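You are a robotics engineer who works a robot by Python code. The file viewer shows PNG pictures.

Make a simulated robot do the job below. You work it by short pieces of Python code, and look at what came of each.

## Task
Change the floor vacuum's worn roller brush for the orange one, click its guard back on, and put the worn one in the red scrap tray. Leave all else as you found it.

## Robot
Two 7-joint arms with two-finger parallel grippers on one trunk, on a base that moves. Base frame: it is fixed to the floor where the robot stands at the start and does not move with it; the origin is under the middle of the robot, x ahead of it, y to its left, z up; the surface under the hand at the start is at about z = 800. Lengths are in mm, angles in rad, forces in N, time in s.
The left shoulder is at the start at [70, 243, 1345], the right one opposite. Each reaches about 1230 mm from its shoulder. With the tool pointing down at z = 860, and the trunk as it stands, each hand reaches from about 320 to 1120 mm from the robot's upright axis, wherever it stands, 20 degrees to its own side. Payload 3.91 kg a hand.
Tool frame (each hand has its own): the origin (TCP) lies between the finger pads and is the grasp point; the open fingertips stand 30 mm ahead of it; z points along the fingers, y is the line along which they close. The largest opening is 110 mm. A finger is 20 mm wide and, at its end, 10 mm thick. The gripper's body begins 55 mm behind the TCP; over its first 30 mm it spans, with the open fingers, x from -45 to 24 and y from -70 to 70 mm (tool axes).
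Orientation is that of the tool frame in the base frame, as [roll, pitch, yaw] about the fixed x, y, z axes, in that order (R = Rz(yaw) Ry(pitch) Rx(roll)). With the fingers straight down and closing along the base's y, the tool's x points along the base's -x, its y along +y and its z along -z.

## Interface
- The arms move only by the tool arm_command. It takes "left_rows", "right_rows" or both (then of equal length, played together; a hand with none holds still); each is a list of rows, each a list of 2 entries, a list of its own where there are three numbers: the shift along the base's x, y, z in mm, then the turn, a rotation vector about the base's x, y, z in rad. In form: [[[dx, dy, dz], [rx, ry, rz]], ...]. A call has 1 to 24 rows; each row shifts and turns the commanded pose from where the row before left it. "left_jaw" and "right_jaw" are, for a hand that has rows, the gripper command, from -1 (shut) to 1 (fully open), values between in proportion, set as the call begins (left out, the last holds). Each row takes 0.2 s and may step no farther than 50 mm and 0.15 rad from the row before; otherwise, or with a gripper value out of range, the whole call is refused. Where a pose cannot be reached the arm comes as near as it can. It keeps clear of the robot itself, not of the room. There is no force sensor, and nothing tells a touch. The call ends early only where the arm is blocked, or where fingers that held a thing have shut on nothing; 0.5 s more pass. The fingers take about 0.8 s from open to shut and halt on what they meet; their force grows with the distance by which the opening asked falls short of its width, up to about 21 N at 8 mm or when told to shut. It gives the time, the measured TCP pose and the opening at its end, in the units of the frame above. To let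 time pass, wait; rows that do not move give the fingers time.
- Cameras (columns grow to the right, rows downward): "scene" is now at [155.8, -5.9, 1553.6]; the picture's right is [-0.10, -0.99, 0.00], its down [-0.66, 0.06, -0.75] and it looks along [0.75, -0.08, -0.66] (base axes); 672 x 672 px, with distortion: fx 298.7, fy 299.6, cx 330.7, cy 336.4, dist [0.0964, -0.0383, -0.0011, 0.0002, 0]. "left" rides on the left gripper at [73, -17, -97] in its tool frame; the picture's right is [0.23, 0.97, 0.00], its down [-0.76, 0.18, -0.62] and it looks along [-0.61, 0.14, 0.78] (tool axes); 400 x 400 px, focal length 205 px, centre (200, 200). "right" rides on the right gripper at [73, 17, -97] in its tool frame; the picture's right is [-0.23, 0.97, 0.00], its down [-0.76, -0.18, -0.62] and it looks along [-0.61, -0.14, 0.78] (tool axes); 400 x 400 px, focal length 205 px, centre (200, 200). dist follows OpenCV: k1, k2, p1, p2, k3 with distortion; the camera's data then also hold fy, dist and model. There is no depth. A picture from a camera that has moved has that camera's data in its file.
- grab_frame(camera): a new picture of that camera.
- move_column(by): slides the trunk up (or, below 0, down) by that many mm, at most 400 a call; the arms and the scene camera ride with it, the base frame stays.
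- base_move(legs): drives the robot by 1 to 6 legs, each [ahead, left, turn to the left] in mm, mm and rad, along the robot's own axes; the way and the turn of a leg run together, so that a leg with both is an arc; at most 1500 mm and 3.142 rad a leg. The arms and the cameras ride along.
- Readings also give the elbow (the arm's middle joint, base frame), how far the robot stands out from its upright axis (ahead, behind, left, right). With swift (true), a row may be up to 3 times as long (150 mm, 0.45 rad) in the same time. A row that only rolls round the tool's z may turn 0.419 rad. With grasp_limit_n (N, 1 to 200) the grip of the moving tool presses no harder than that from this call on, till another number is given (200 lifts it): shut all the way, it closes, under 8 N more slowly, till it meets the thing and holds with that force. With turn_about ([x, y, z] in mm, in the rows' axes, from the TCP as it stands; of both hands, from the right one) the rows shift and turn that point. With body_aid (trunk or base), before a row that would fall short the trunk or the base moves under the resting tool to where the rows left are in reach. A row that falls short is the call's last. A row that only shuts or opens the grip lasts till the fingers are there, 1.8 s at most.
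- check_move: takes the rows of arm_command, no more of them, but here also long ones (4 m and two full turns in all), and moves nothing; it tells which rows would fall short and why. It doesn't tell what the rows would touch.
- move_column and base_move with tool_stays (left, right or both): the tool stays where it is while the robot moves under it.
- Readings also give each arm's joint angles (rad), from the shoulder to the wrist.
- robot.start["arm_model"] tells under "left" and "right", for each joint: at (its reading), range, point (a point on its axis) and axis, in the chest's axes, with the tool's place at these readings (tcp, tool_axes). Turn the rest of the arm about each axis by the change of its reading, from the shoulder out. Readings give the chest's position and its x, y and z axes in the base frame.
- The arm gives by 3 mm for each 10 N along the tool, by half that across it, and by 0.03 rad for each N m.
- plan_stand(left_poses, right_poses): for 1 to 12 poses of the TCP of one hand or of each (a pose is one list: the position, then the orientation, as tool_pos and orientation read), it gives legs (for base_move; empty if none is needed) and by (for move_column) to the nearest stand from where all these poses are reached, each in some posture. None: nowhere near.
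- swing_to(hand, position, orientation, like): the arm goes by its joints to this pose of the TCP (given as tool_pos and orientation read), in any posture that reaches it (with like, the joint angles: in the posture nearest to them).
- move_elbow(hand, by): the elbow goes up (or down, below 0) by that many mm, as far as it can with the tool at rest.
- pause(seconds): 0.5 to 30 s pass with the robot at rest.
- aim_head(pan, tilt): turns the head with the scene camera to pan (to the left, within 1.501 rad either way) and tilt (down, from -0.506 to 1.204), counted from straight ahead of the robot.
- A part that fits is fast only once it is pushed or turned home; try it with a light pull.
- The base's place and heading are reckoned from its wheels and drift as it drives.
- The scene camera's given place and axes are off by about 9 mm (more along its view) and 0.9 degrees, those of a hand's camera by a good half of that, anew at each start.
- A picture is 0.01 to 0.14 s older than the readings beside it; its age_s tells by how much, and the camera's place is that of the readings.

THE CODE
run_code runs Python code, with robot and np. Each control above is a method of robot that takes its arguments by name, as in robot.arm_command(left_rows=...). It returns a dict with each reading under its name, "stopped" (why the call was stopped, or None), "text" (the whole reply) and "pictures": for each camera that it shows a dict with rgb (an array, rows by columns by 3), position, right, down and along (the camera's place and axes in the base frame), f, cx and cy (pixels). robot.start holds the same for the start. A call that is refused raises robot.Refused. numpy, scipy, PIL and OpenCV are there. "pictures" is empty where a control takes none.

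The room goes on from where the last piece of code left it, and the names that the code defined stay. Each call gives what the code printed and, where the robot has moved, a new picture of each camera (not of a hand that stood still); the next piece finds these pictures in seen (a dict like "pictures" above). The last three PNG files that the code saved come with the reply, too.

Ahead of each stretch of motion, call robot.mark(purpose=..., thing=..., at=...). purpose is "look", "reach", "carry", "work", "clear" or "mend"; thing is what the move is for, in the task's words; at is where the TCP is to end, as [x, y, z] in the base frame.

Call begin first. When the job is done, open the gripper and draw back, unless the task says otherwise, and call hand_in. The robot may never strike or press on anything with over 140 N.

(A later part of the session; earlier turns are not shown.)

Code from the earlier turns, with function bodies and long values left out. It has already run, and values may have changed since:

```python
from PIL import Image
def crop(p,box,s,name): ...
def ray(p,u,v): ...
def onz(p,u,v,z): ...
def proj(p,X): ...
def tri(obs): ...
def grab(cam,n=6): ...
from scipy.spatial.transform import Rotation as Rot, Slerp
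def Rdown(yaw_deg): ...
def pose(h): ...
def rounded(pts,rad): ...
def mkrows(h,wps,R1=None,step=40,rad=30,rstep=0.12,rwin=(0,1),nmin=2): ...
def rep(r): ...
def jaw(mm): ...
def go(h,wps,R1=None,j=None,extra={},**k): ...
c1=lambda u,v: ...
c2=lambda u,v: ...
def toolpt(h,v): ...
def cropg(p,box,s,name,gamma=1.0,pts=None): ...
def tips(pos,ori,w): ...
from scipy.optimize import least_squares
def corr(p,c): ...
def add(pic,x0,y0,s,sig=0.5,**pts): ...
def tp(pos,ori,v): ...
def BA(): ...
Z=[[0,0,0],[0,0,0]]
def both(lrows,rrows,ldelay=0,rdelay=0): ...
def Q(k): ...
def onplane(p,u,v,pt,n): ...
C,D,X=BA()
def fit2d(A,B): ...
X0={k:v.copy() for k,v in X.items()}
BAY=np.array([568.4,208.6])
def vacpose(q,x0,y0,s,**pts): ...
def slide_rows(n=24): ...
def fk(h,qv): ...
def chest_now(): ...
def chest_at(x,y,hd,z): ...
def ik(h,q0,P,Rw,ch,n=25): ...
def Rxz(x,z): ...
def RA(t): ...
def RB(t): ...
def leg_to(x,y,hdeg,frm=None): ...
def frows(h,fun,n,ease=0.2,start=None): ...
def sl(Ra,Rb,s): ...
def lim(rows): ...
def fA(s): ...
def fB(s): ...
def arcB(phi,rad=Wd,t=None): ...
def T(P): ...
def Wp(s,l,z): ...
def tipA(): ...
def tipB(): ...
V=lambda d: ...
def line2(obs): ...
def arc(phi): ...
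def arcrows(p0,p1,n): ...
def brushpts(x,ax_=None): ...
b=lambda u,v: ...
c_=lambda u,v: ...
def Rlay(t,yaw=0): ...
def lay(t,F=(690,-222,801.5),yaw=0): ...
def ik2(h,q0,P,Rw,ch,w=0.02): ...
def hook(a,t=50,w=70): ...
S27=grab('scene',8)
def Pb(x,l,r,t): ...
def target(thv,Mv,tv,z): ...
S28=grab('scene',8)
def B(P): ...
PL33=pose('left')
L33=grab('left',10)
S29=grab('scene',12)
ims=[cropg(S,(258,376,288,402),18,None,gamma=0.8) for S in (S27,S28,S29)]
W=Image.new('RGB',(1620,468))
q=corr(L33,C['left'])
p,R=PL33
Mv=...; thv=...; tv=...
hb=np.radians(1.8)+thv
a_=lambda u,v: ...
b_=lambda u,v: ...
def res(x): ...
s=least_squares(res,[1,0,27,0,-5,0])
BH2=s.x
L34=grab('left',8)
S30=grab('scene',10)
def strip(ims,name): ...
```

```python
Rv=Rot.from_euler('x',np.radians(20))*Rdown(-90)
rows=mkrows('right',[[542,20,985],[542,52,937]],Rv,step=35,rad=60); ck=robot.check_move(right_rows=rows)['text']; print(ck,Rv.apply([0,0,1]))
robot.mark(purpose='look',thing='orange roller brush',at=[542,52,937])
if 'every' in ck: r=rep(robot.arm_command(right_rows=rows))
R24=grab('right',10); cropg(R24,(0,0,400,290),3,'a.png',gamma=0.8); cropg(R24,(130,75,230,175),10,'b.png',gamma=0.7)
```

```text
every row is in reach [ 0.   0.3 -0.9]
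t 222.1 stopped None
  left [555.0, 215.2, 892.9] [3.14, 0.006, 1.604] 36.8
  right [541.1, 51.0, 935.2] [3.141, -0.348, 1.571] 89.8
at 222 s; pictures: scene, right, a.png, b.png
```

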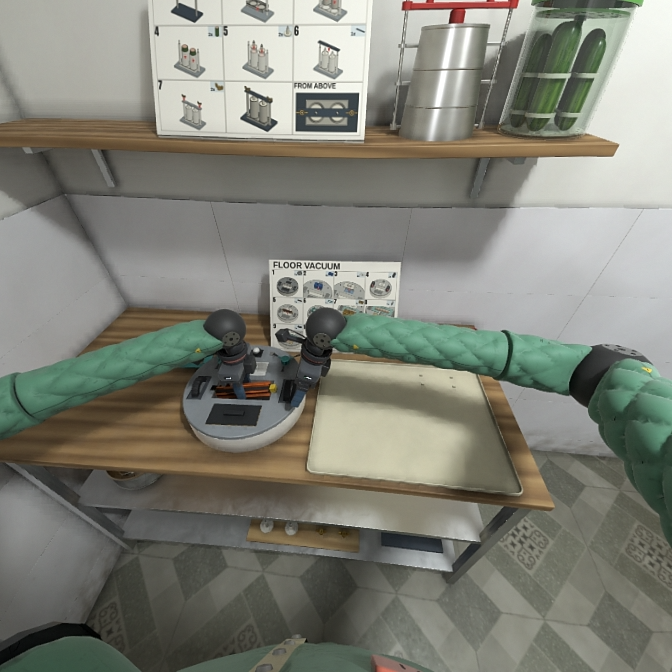

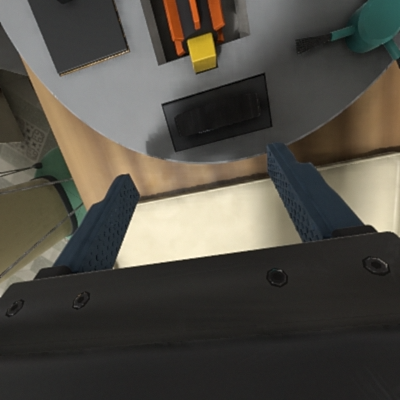

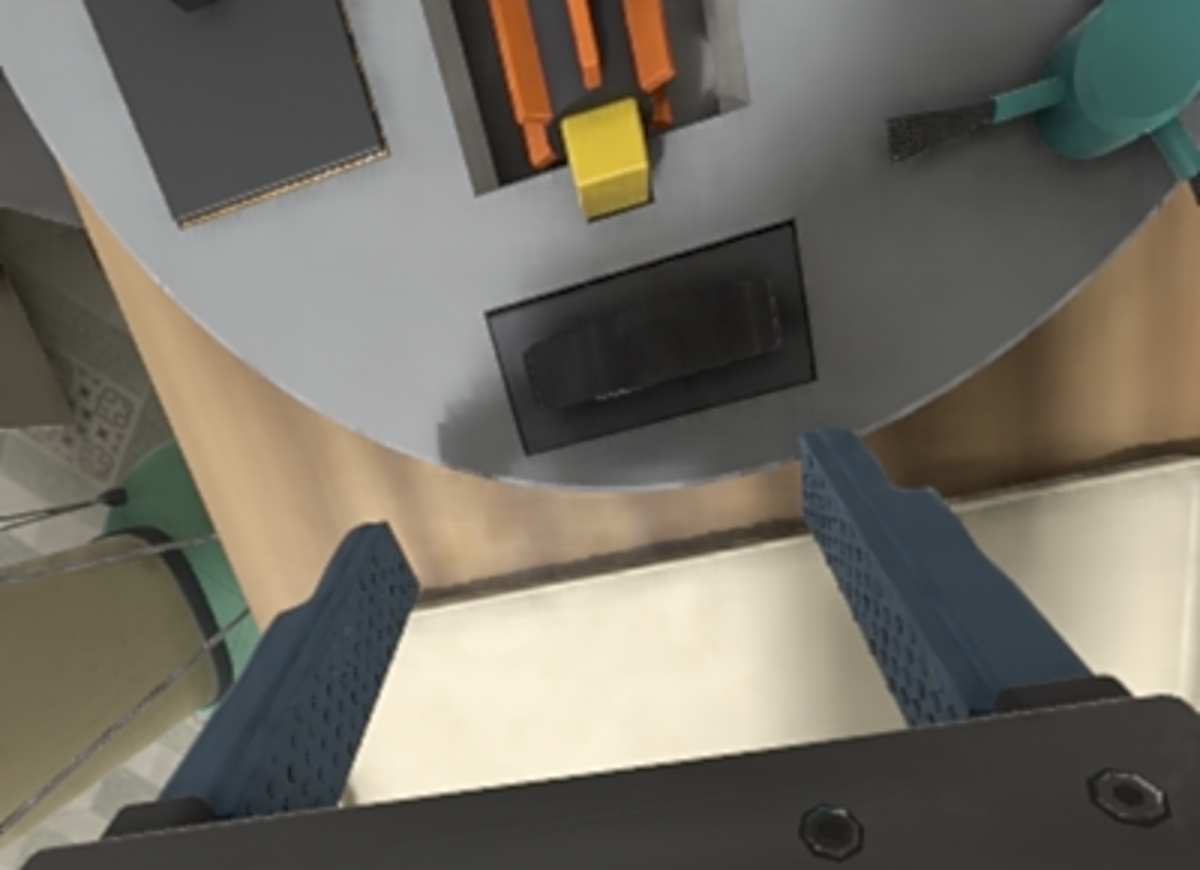

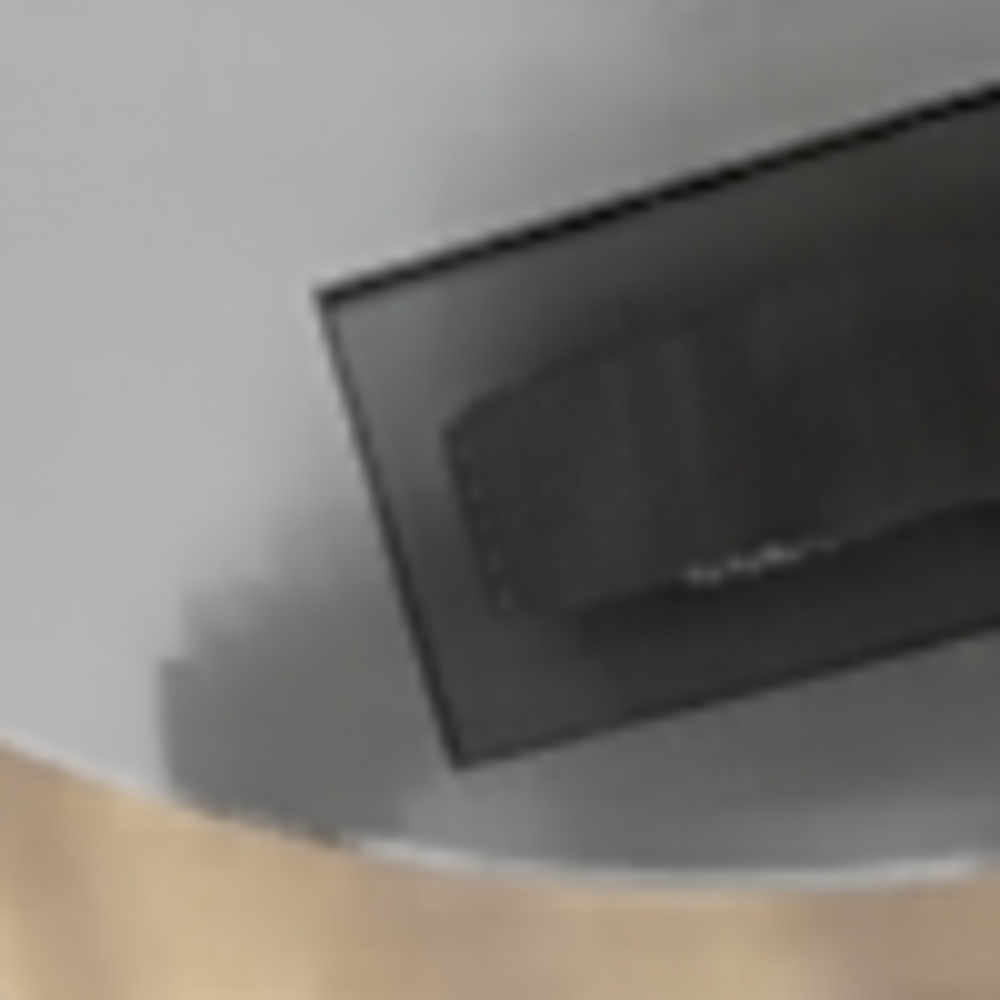

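```python
cropg(R24,(150,10,260,85),11,'b.png',gamma=0.7); cropg(R24,(182,50,226,82),25,'c.png',gamma=0.7)
```

```text
at 222 s; pictures: b.png, c.png
```

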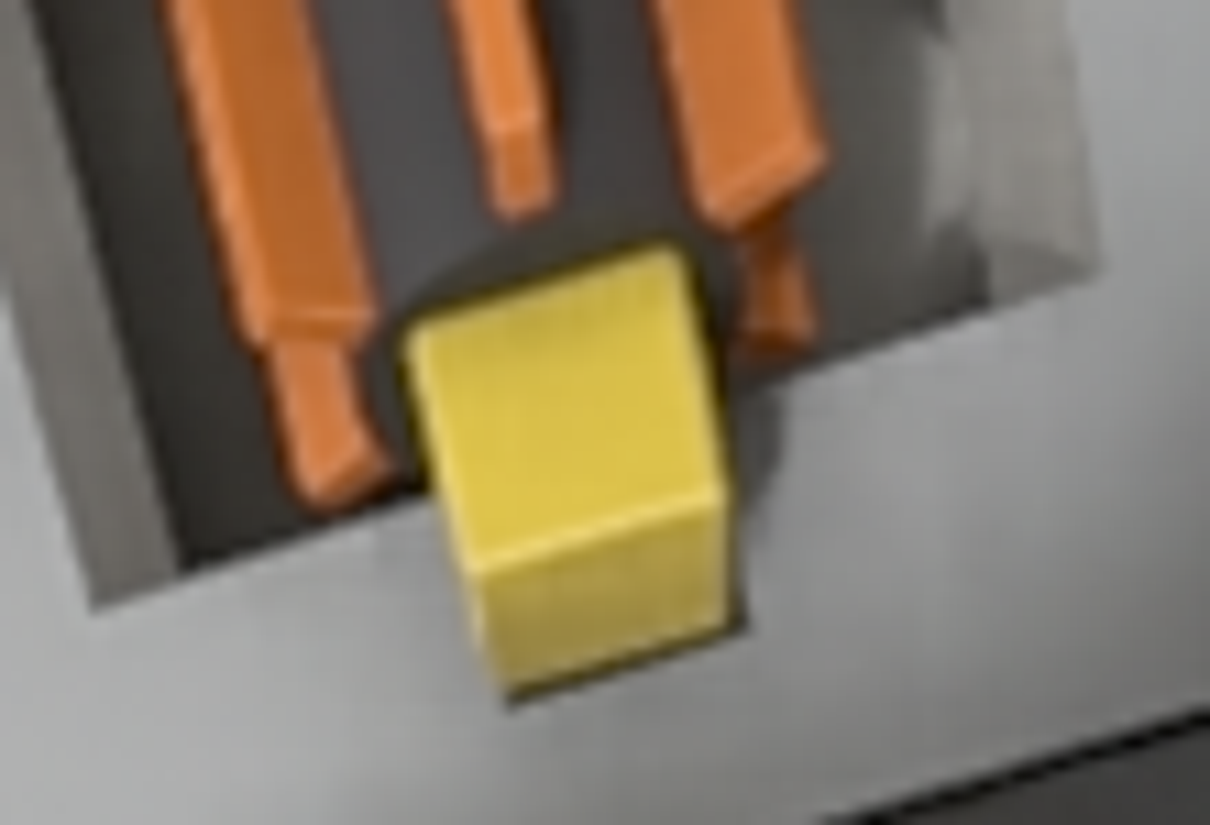

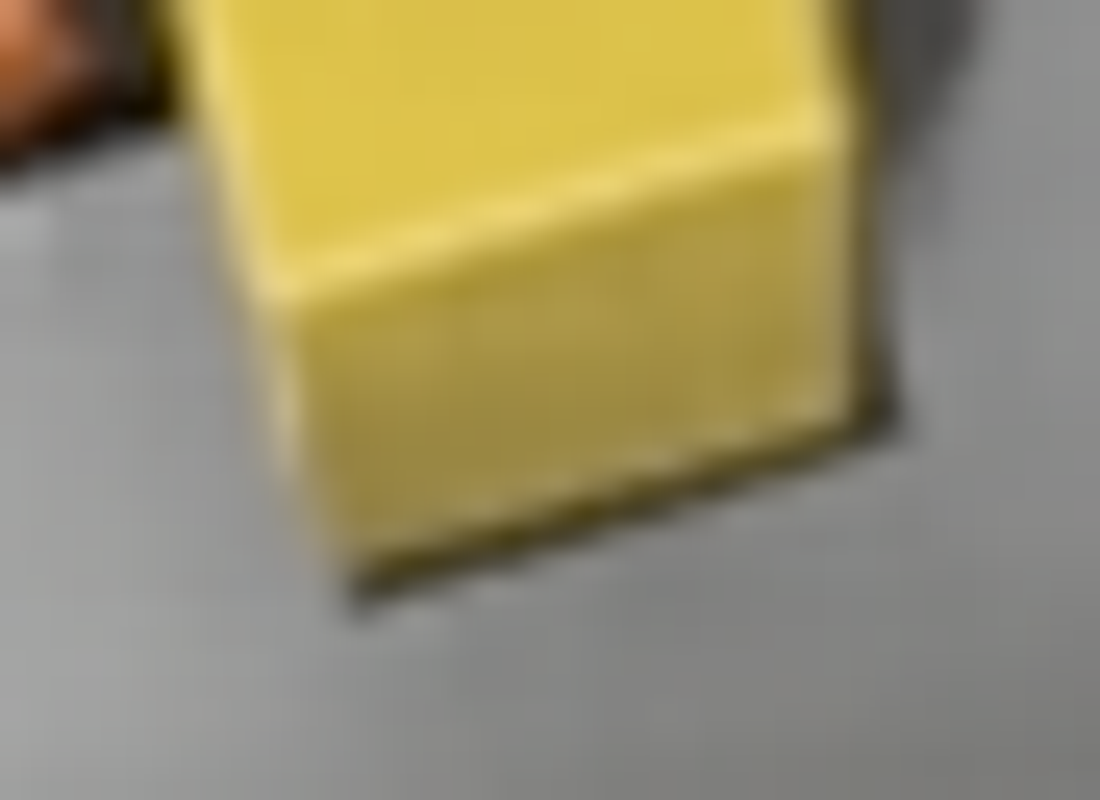

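```python
robot.mark(purpose='work',thing='orange roller brush',at=[555,215,877])
r=rep(robot.arm_command(left_rows=[[[0.35,0,0],[0,0,0.005]],[[0.35,0,-0.4],[0,0,0.005]]]))
R25=grab('right',8); L35=grab('left',6); strip([cropg(x,(178,25,228,80),14,None,gamma=0.7) for x in(R24,R25)],'c.png'); cropg(L35,(150,0,320,100),6,'b.png',gamma=0.7)
```

```text
t 222.6 stopped None
  left [555.0, 215.2, 892.8] [3.14, 0.006, 1.604] 36.8
  right [541.1, 50.9, 935.0] [3.14, -0.35, 1.571] 89.8
at 223 s; pictures: scene, c.png, b.png
```

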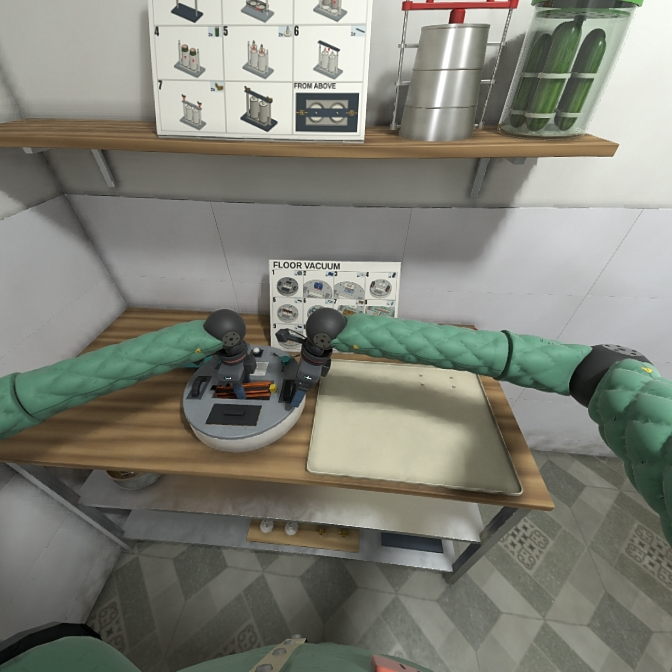

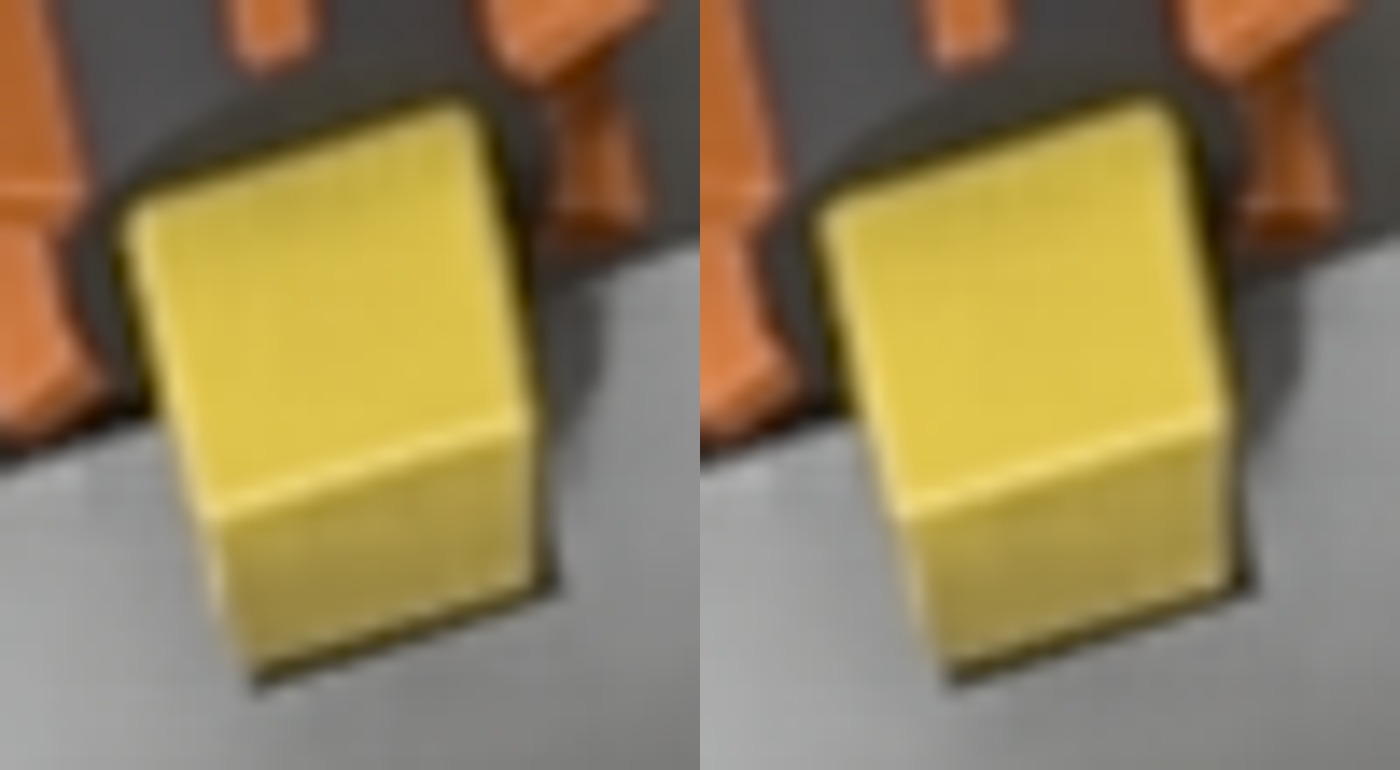

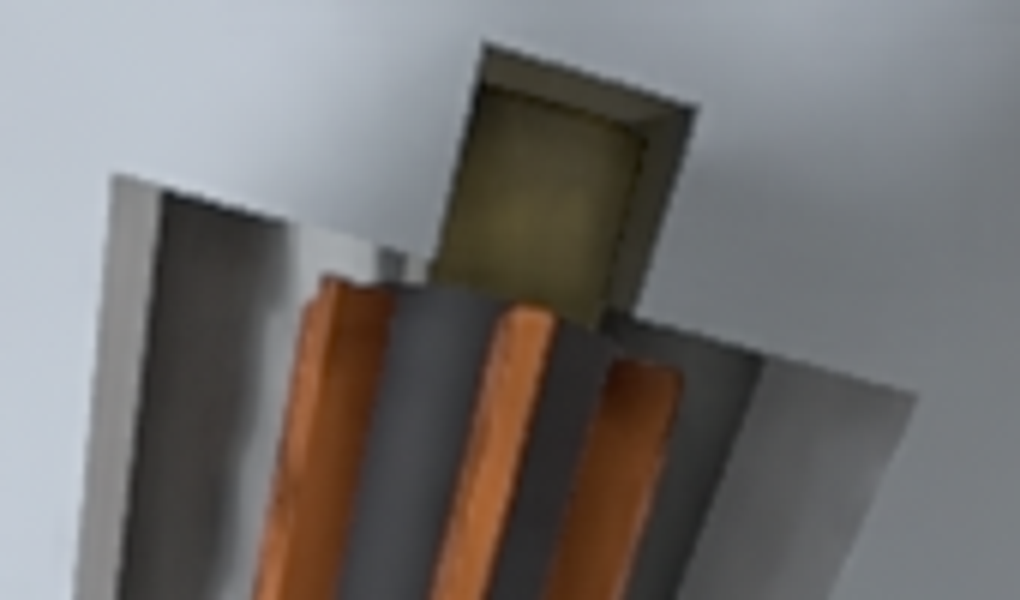

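```python
r=rep(robot.arm_command(left_rows=[[[0.6,0,0],[0,0,0.006]],[[0.6,0,0],[0,0,0.006]],Z]))
R26=grab('right',8); L35=grab('left',6); strip([cropg(x,(178,25,228,80),14,None,gamma=0.7) for x in(R25,R26)],'c.png'); cropg(L35,(150,0,320,100),6,'b.png',gamma=0.7)
```

```text
t 223.4 stopped None
  left [554.9, 214.6, 892.6] [3.141, -0.002, 1.614] 36.8
  right [541.1, 50.8, 935.1] [3.14, -0.35, 1.571] 89.8
at 223 s; pictures: scene, c.png, b.png
```

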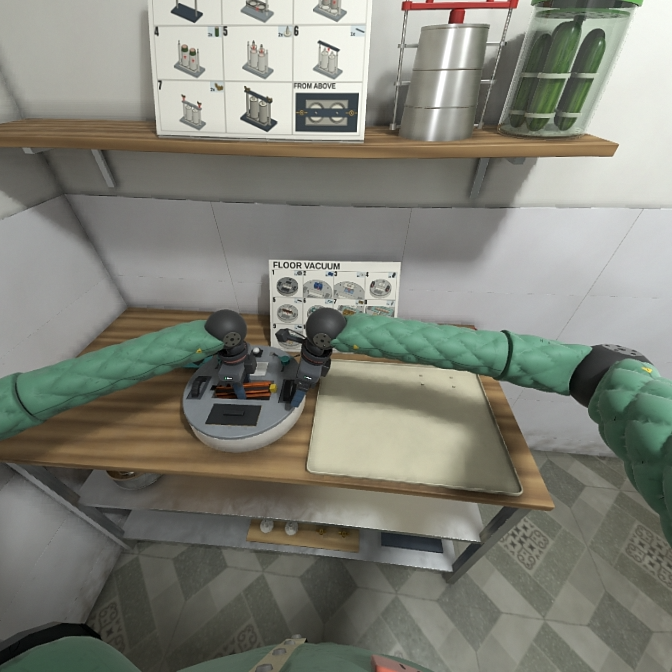

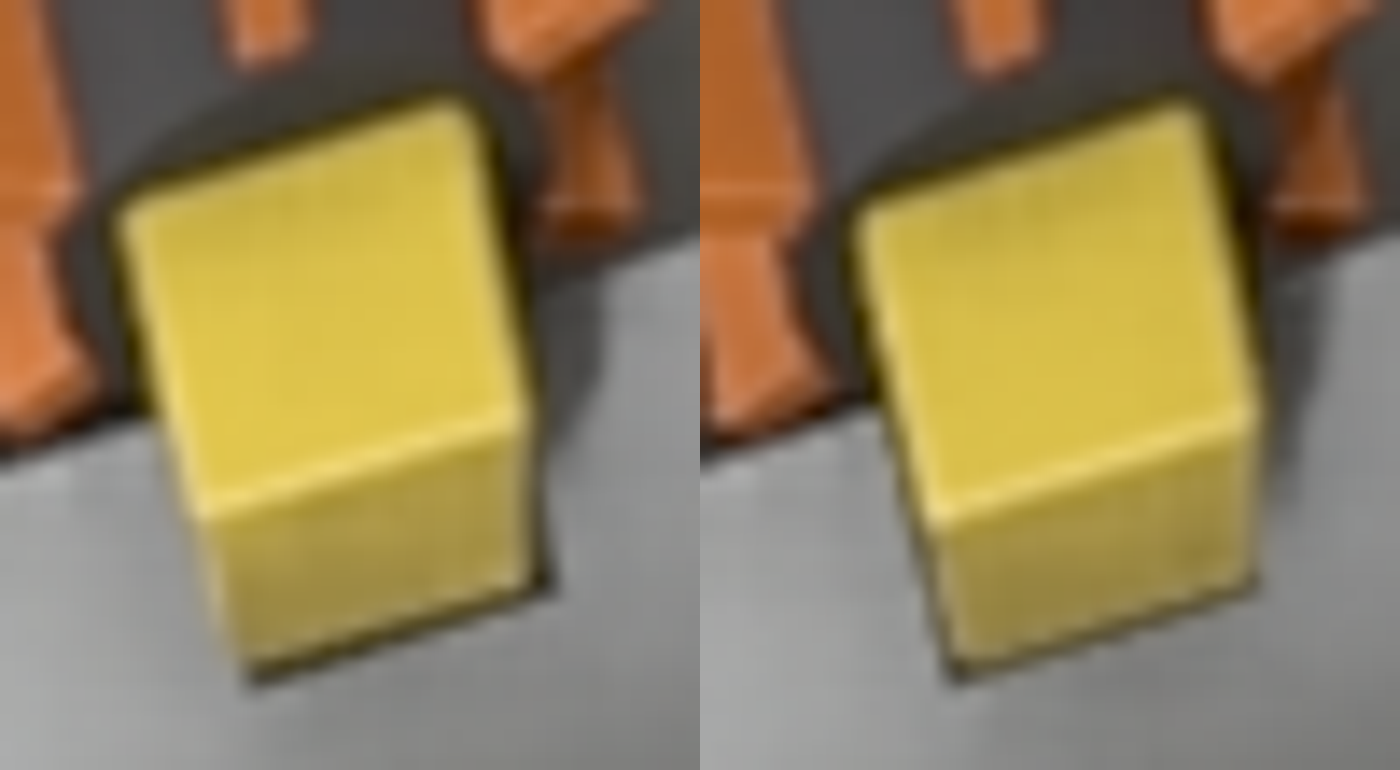

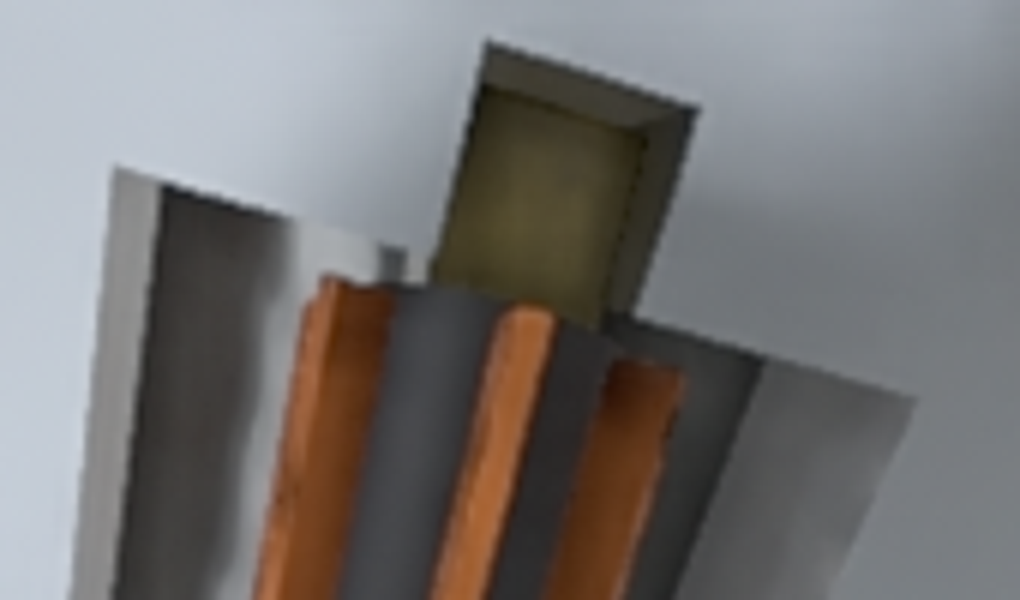

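```python
r=rep(robot.arm_command(left_rows=[[[-0.5,0.2,-0.5],[0,0,-0.005]],[[-0.2,0,-1.2],[0,0,-0.002]],[[0,0,-1.3],[0,0,0]]]))
R27=grab('right',8); L36=grab('left',6); strip([cropg(x,(178,25,228,80),14,None,gamma=0.7) for x in(R26,R27)],'c.png'); cropg(L36,(150,0,320,100),6,'b.png',gamma=0.7)
```

```text
t 224.2 stopped None
  left [555.0, 215.9, 889.6] [3.141, 0.0, 1.616] 37.0
  right [541.0, 50.7, 935.1] [3.14, -0.35, 1.571] 89.8
at 224 s; pictures: scene, c.png, b.png
```

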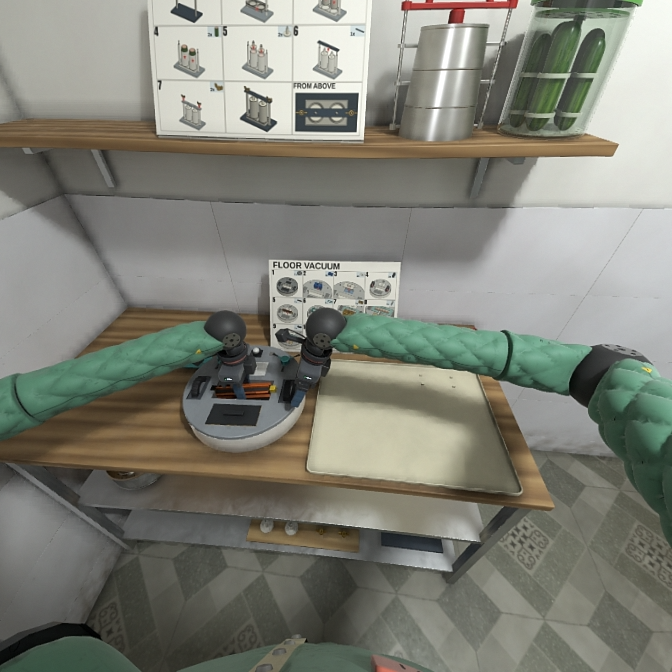

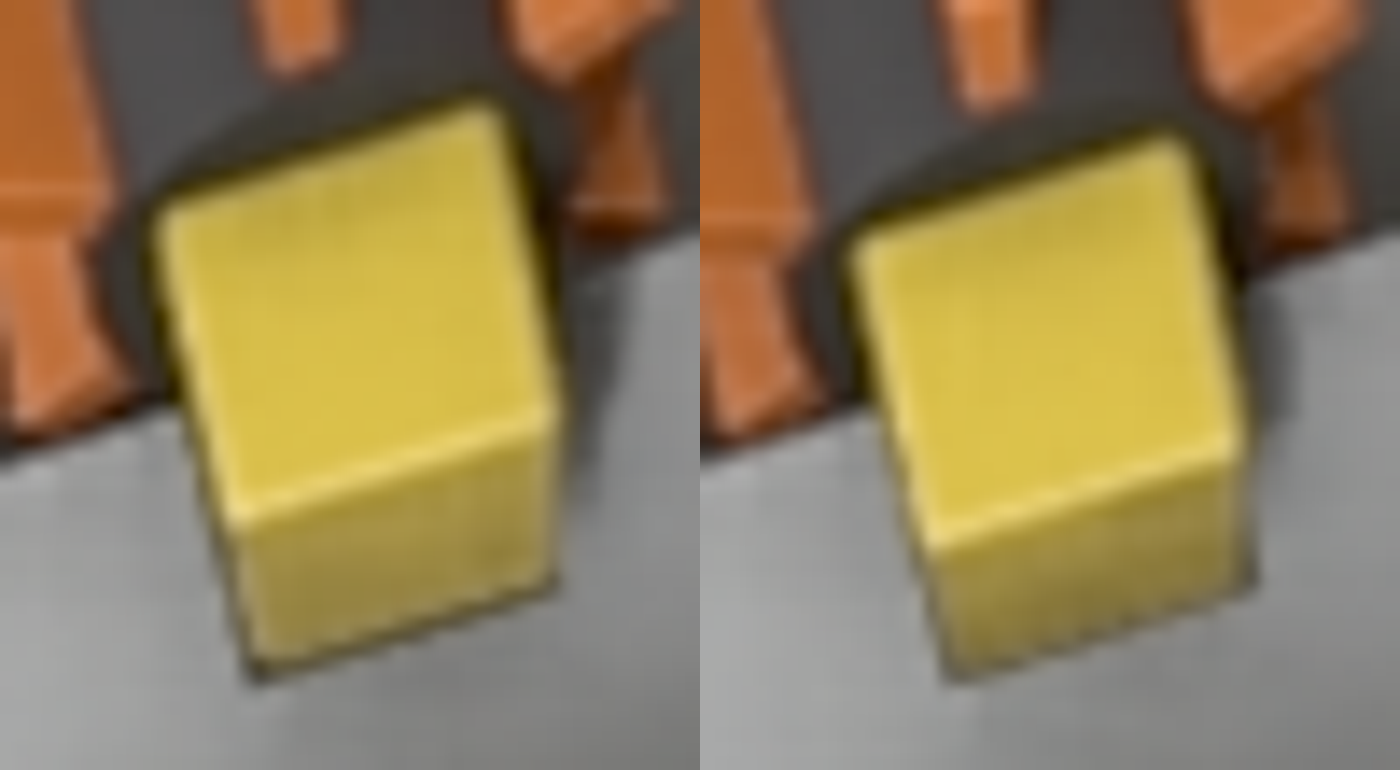

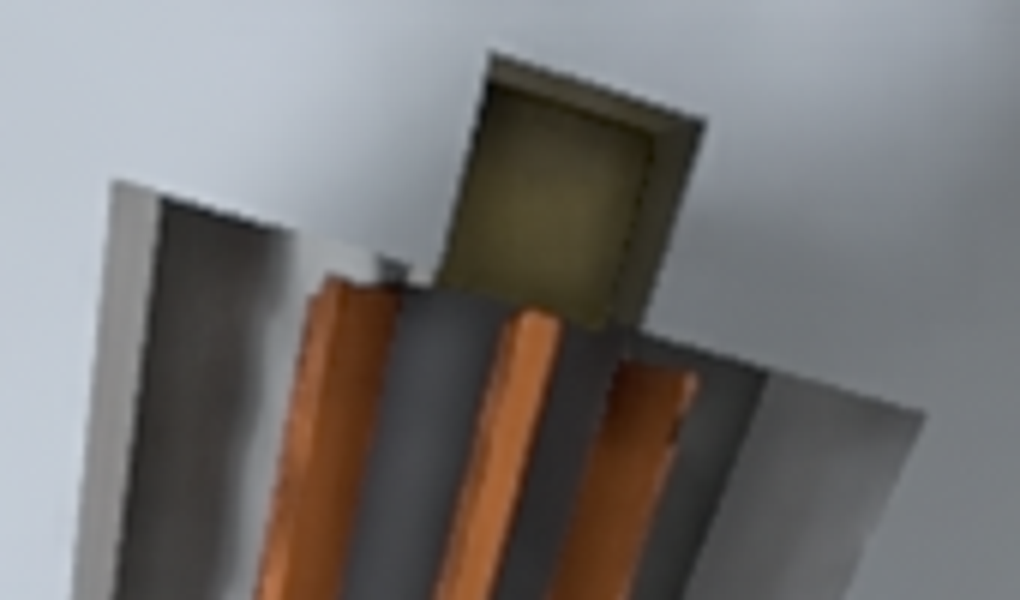

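```python
r=rep(robot.arm_command(left_rows=[[[0,-0.1,-d],[0,0,0]] for d in (1.5,2.5,3,3,2.5,1.5)]))
R28=grab('right',8); L37=grab('left',8); PL37=pose('left'); cropg(R28,(140,0,270,90),9,'c.png',gamma=0.7); cropg(L37,(100,0,350,250),4,'b.png',gamma=0.7); S31=grab('scene',8); cropg(S31,(190,365,300,430),10,'a.png',gamma=0.8)
```

```text
t 225.5 stopped None
  left [555.1, 215.4, 877.6] [3.14, 0.001, 1.619] 36.8
  right [540.9, 50.9, 935.4] [3.14, -0.35, 1.571] 89.8
at 226 s; pictures: scene, left, c.png, b.png, a.png
```

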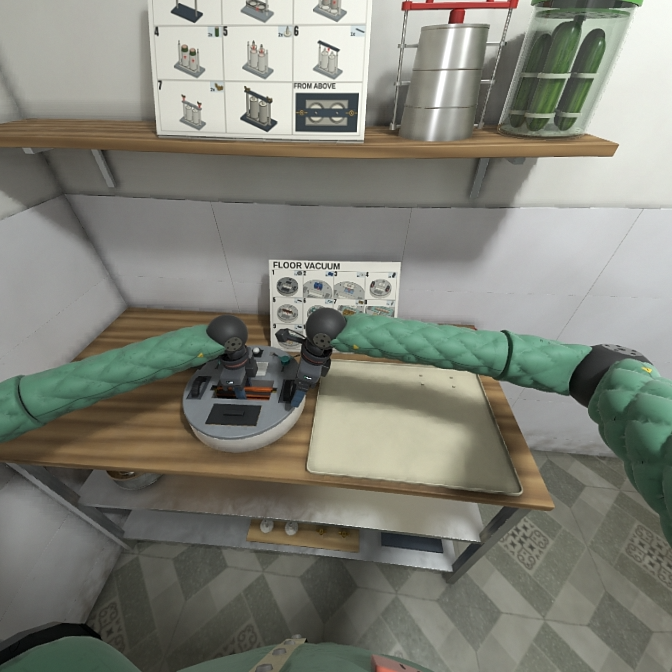

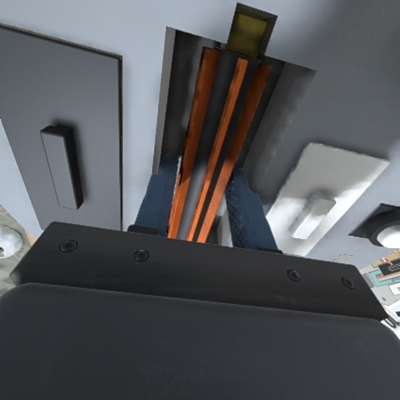

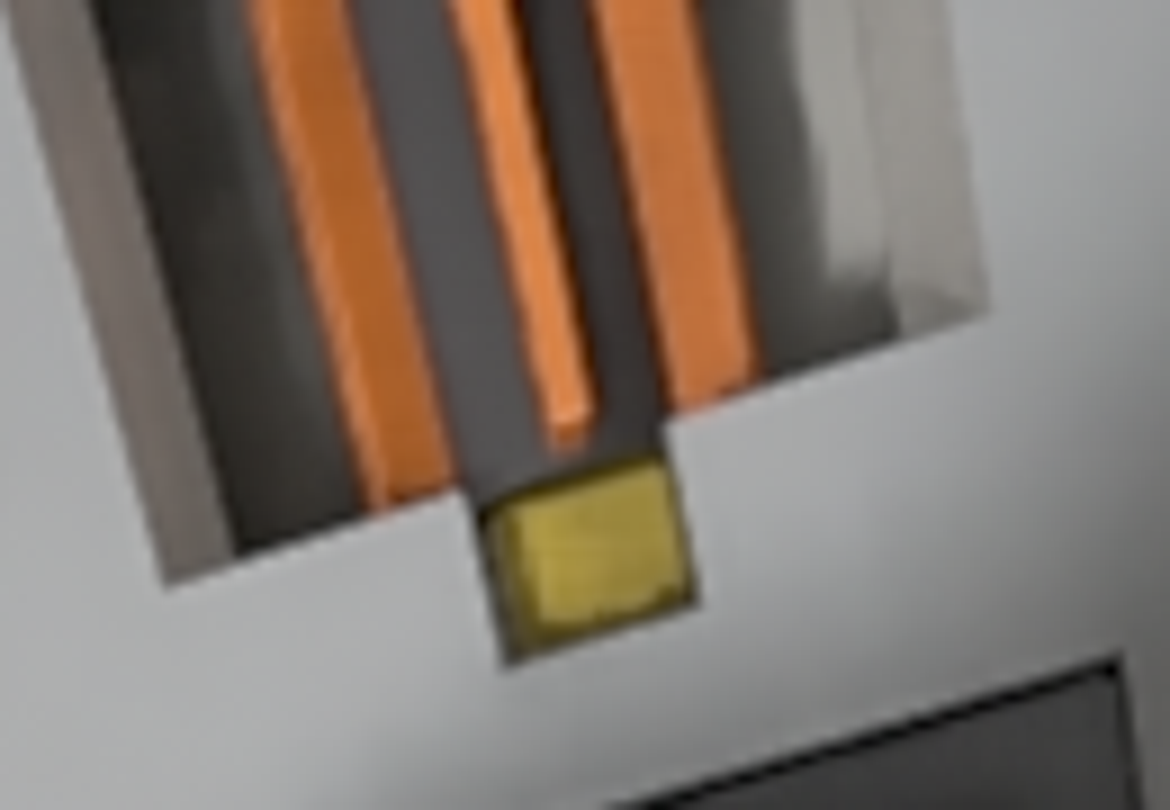

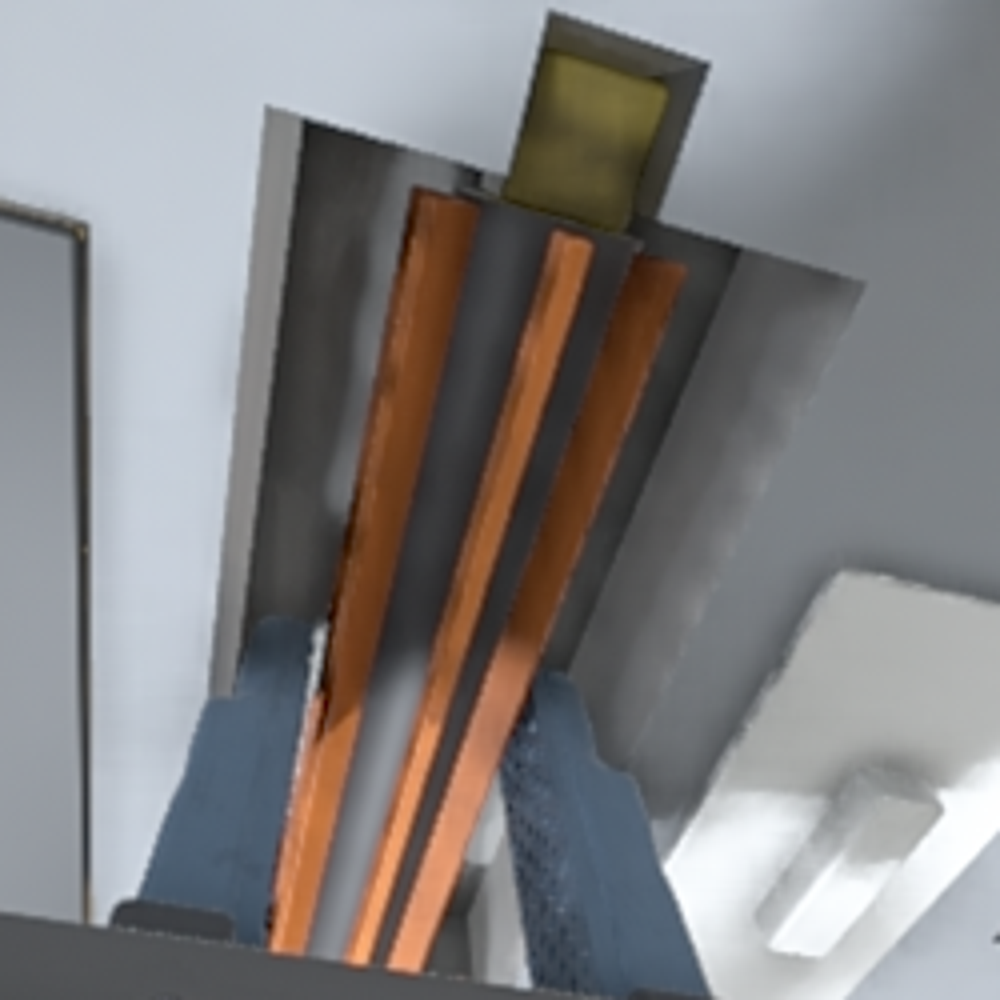

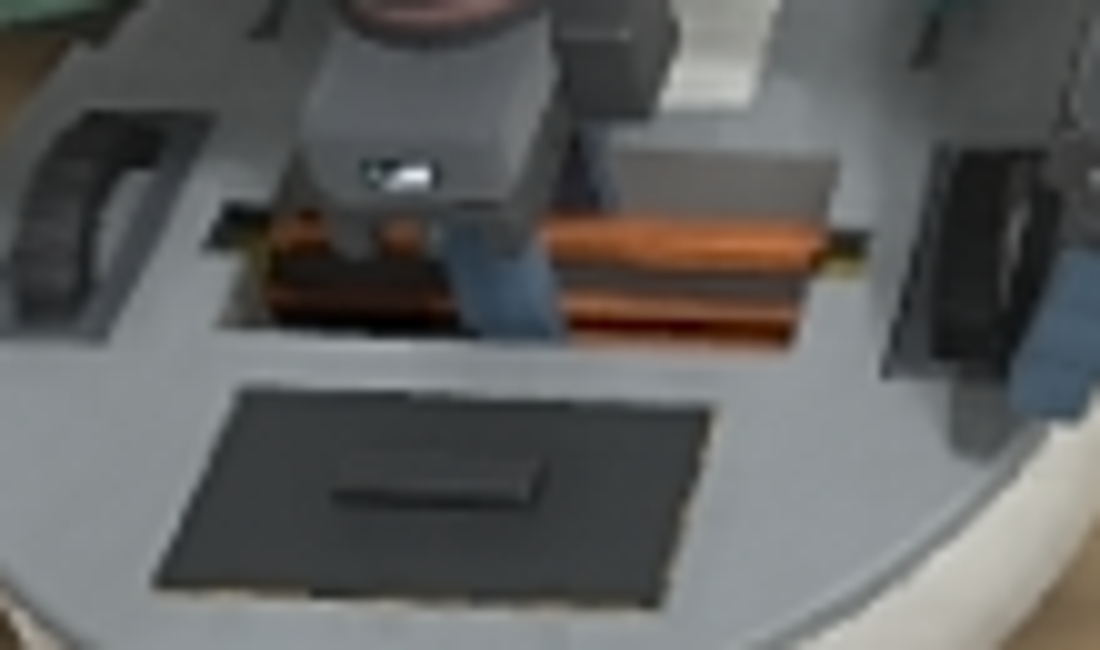

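```python
r=rep(robot.arm_command(left_rows=[[[0,0,-1.5],[0,0,0]]]*3))
R29=grab('right',6); L38=grab('left',6)
r=rep(robot.arm_command(left_rows=[[[0,0,d],[0,0,0]] for d in (2,3,2,1.3)]))
R30=grab('right',6); L39=grab('left',6)
strip([cropg(x,(178,25,228,80),10,None,gamma=0.7) for x in(R28,R29,R30)],'c.png'); strip([cropg(x,(195,0,290,80),5,None,gamma=0.7) for x in(L37,L38,L39)],'b.png')
```

```text
t 226.4 stopped None
  left [555.1, 215.4, 877.5] [3.138, 0.003, 1.619] 36.8
  right [540.7, 50.8, 935.2] [3.14, -0.35, 1.571] 89.8
t 227.5 stopped None
  left [555.4, 215.4, 877.9] [-3.138, 0.004, 1.619] 36.8
  right [541.2, 50.9, 935.3] [3.14, -0.35, 1.571] 89.8
at 227 s; pictures: scene, c.png, b.png
```

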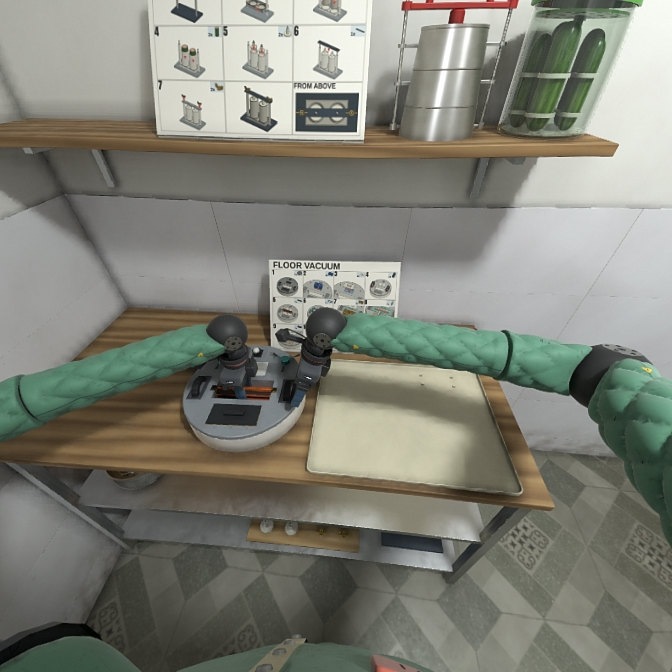

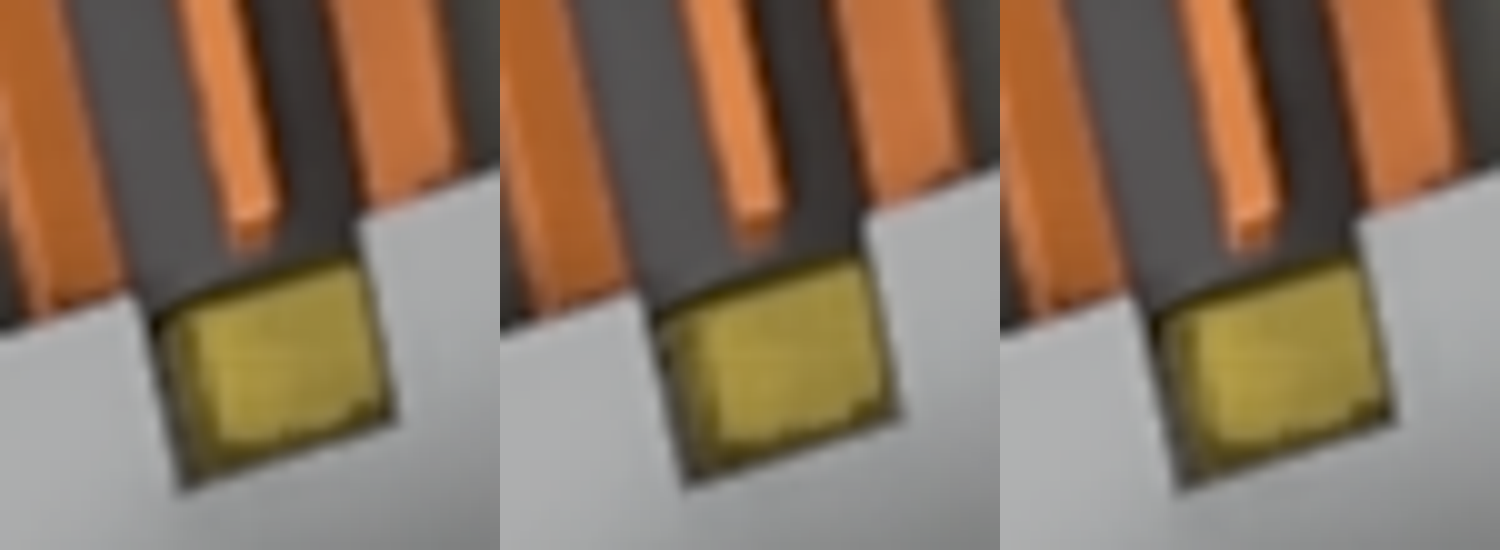

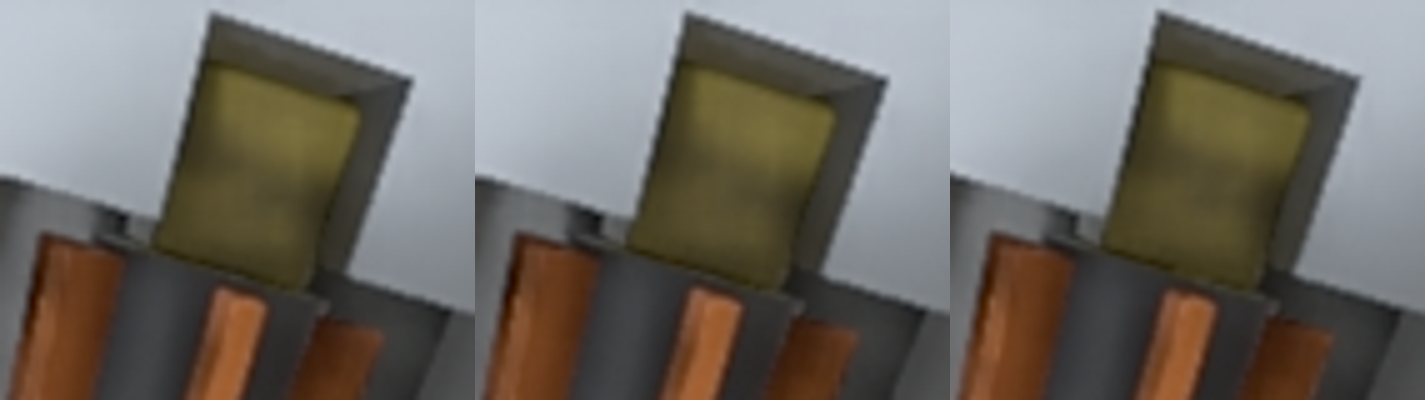

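```python
robot.mark(purpose='clear',thing='orange roller brush',at=[555,215,960])
r=rep(robot.arm_command(left_rows=[[[-0.5,0,-1.5],[0,0,0]],Z],left_jaw=jaw(42)))
r=rep(robot.arm_command(left_rows=[[[0,0,d],[0,0,0]] for d in (4,9,14,18,18,10)]))
L40=grab('left',8); cropg(L40,(100,0,350,250),4,'a.png',gamma=0.7); S32=grab('scene',8); cropg(S32,(190,365,300,430),10,'c.png',gamma=0.8)
robot.mark(purpose='reach',thing='brush guard',at=[713.5,482,841])
rows=mkrows('left',[[600,290,975],[713.5,482,950],[713.5,482,890]],Rdown(-87),step=40,rad=60); ck=robot.check_move(left_rows=rows+[[[0,0,-50],[0,0,0]]])['text']; print(ck)
if 'every' in ck: r=rep(robot.arm_command(left_rows=rows,left_jaw=jaw(86))); print(r['left_elbow'],r['stands out'])
L41=grab('left',8); cropg(L41,(100,0,350,250),4,'b.png',gamma=0.8)
```

```text
t 228.1 stopped None
  left [555.3, 215.1, 877.2] [3.138, 0.005, 1.616] 41.9
  right [541.2, 50.8, 935.2] [3.14, -0.35, 1.571] 89.8
t 229.7 stopped None
  left [555.2, 214.3, 949.3] [3.136, 0.005, 1.616] 41.9
  right [541.1, 50.8, 935.1] [3.14, -0.35, 1.571] 89.8
every row is in reach
t 233.2 stopped None
  left [711.2, 481.0, 892.0] [3.141, 0.0, 1.62] 86.5
  right [541.0, 50.9, 935.1] [3.14, -0.35, 1.571] 89.8
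[218.9, 609.3, 1128.1] [860.0, 270.0, 791.0, 495.0]
at 233 s; pictures: scene, left, a.png, c.png, b.png
```

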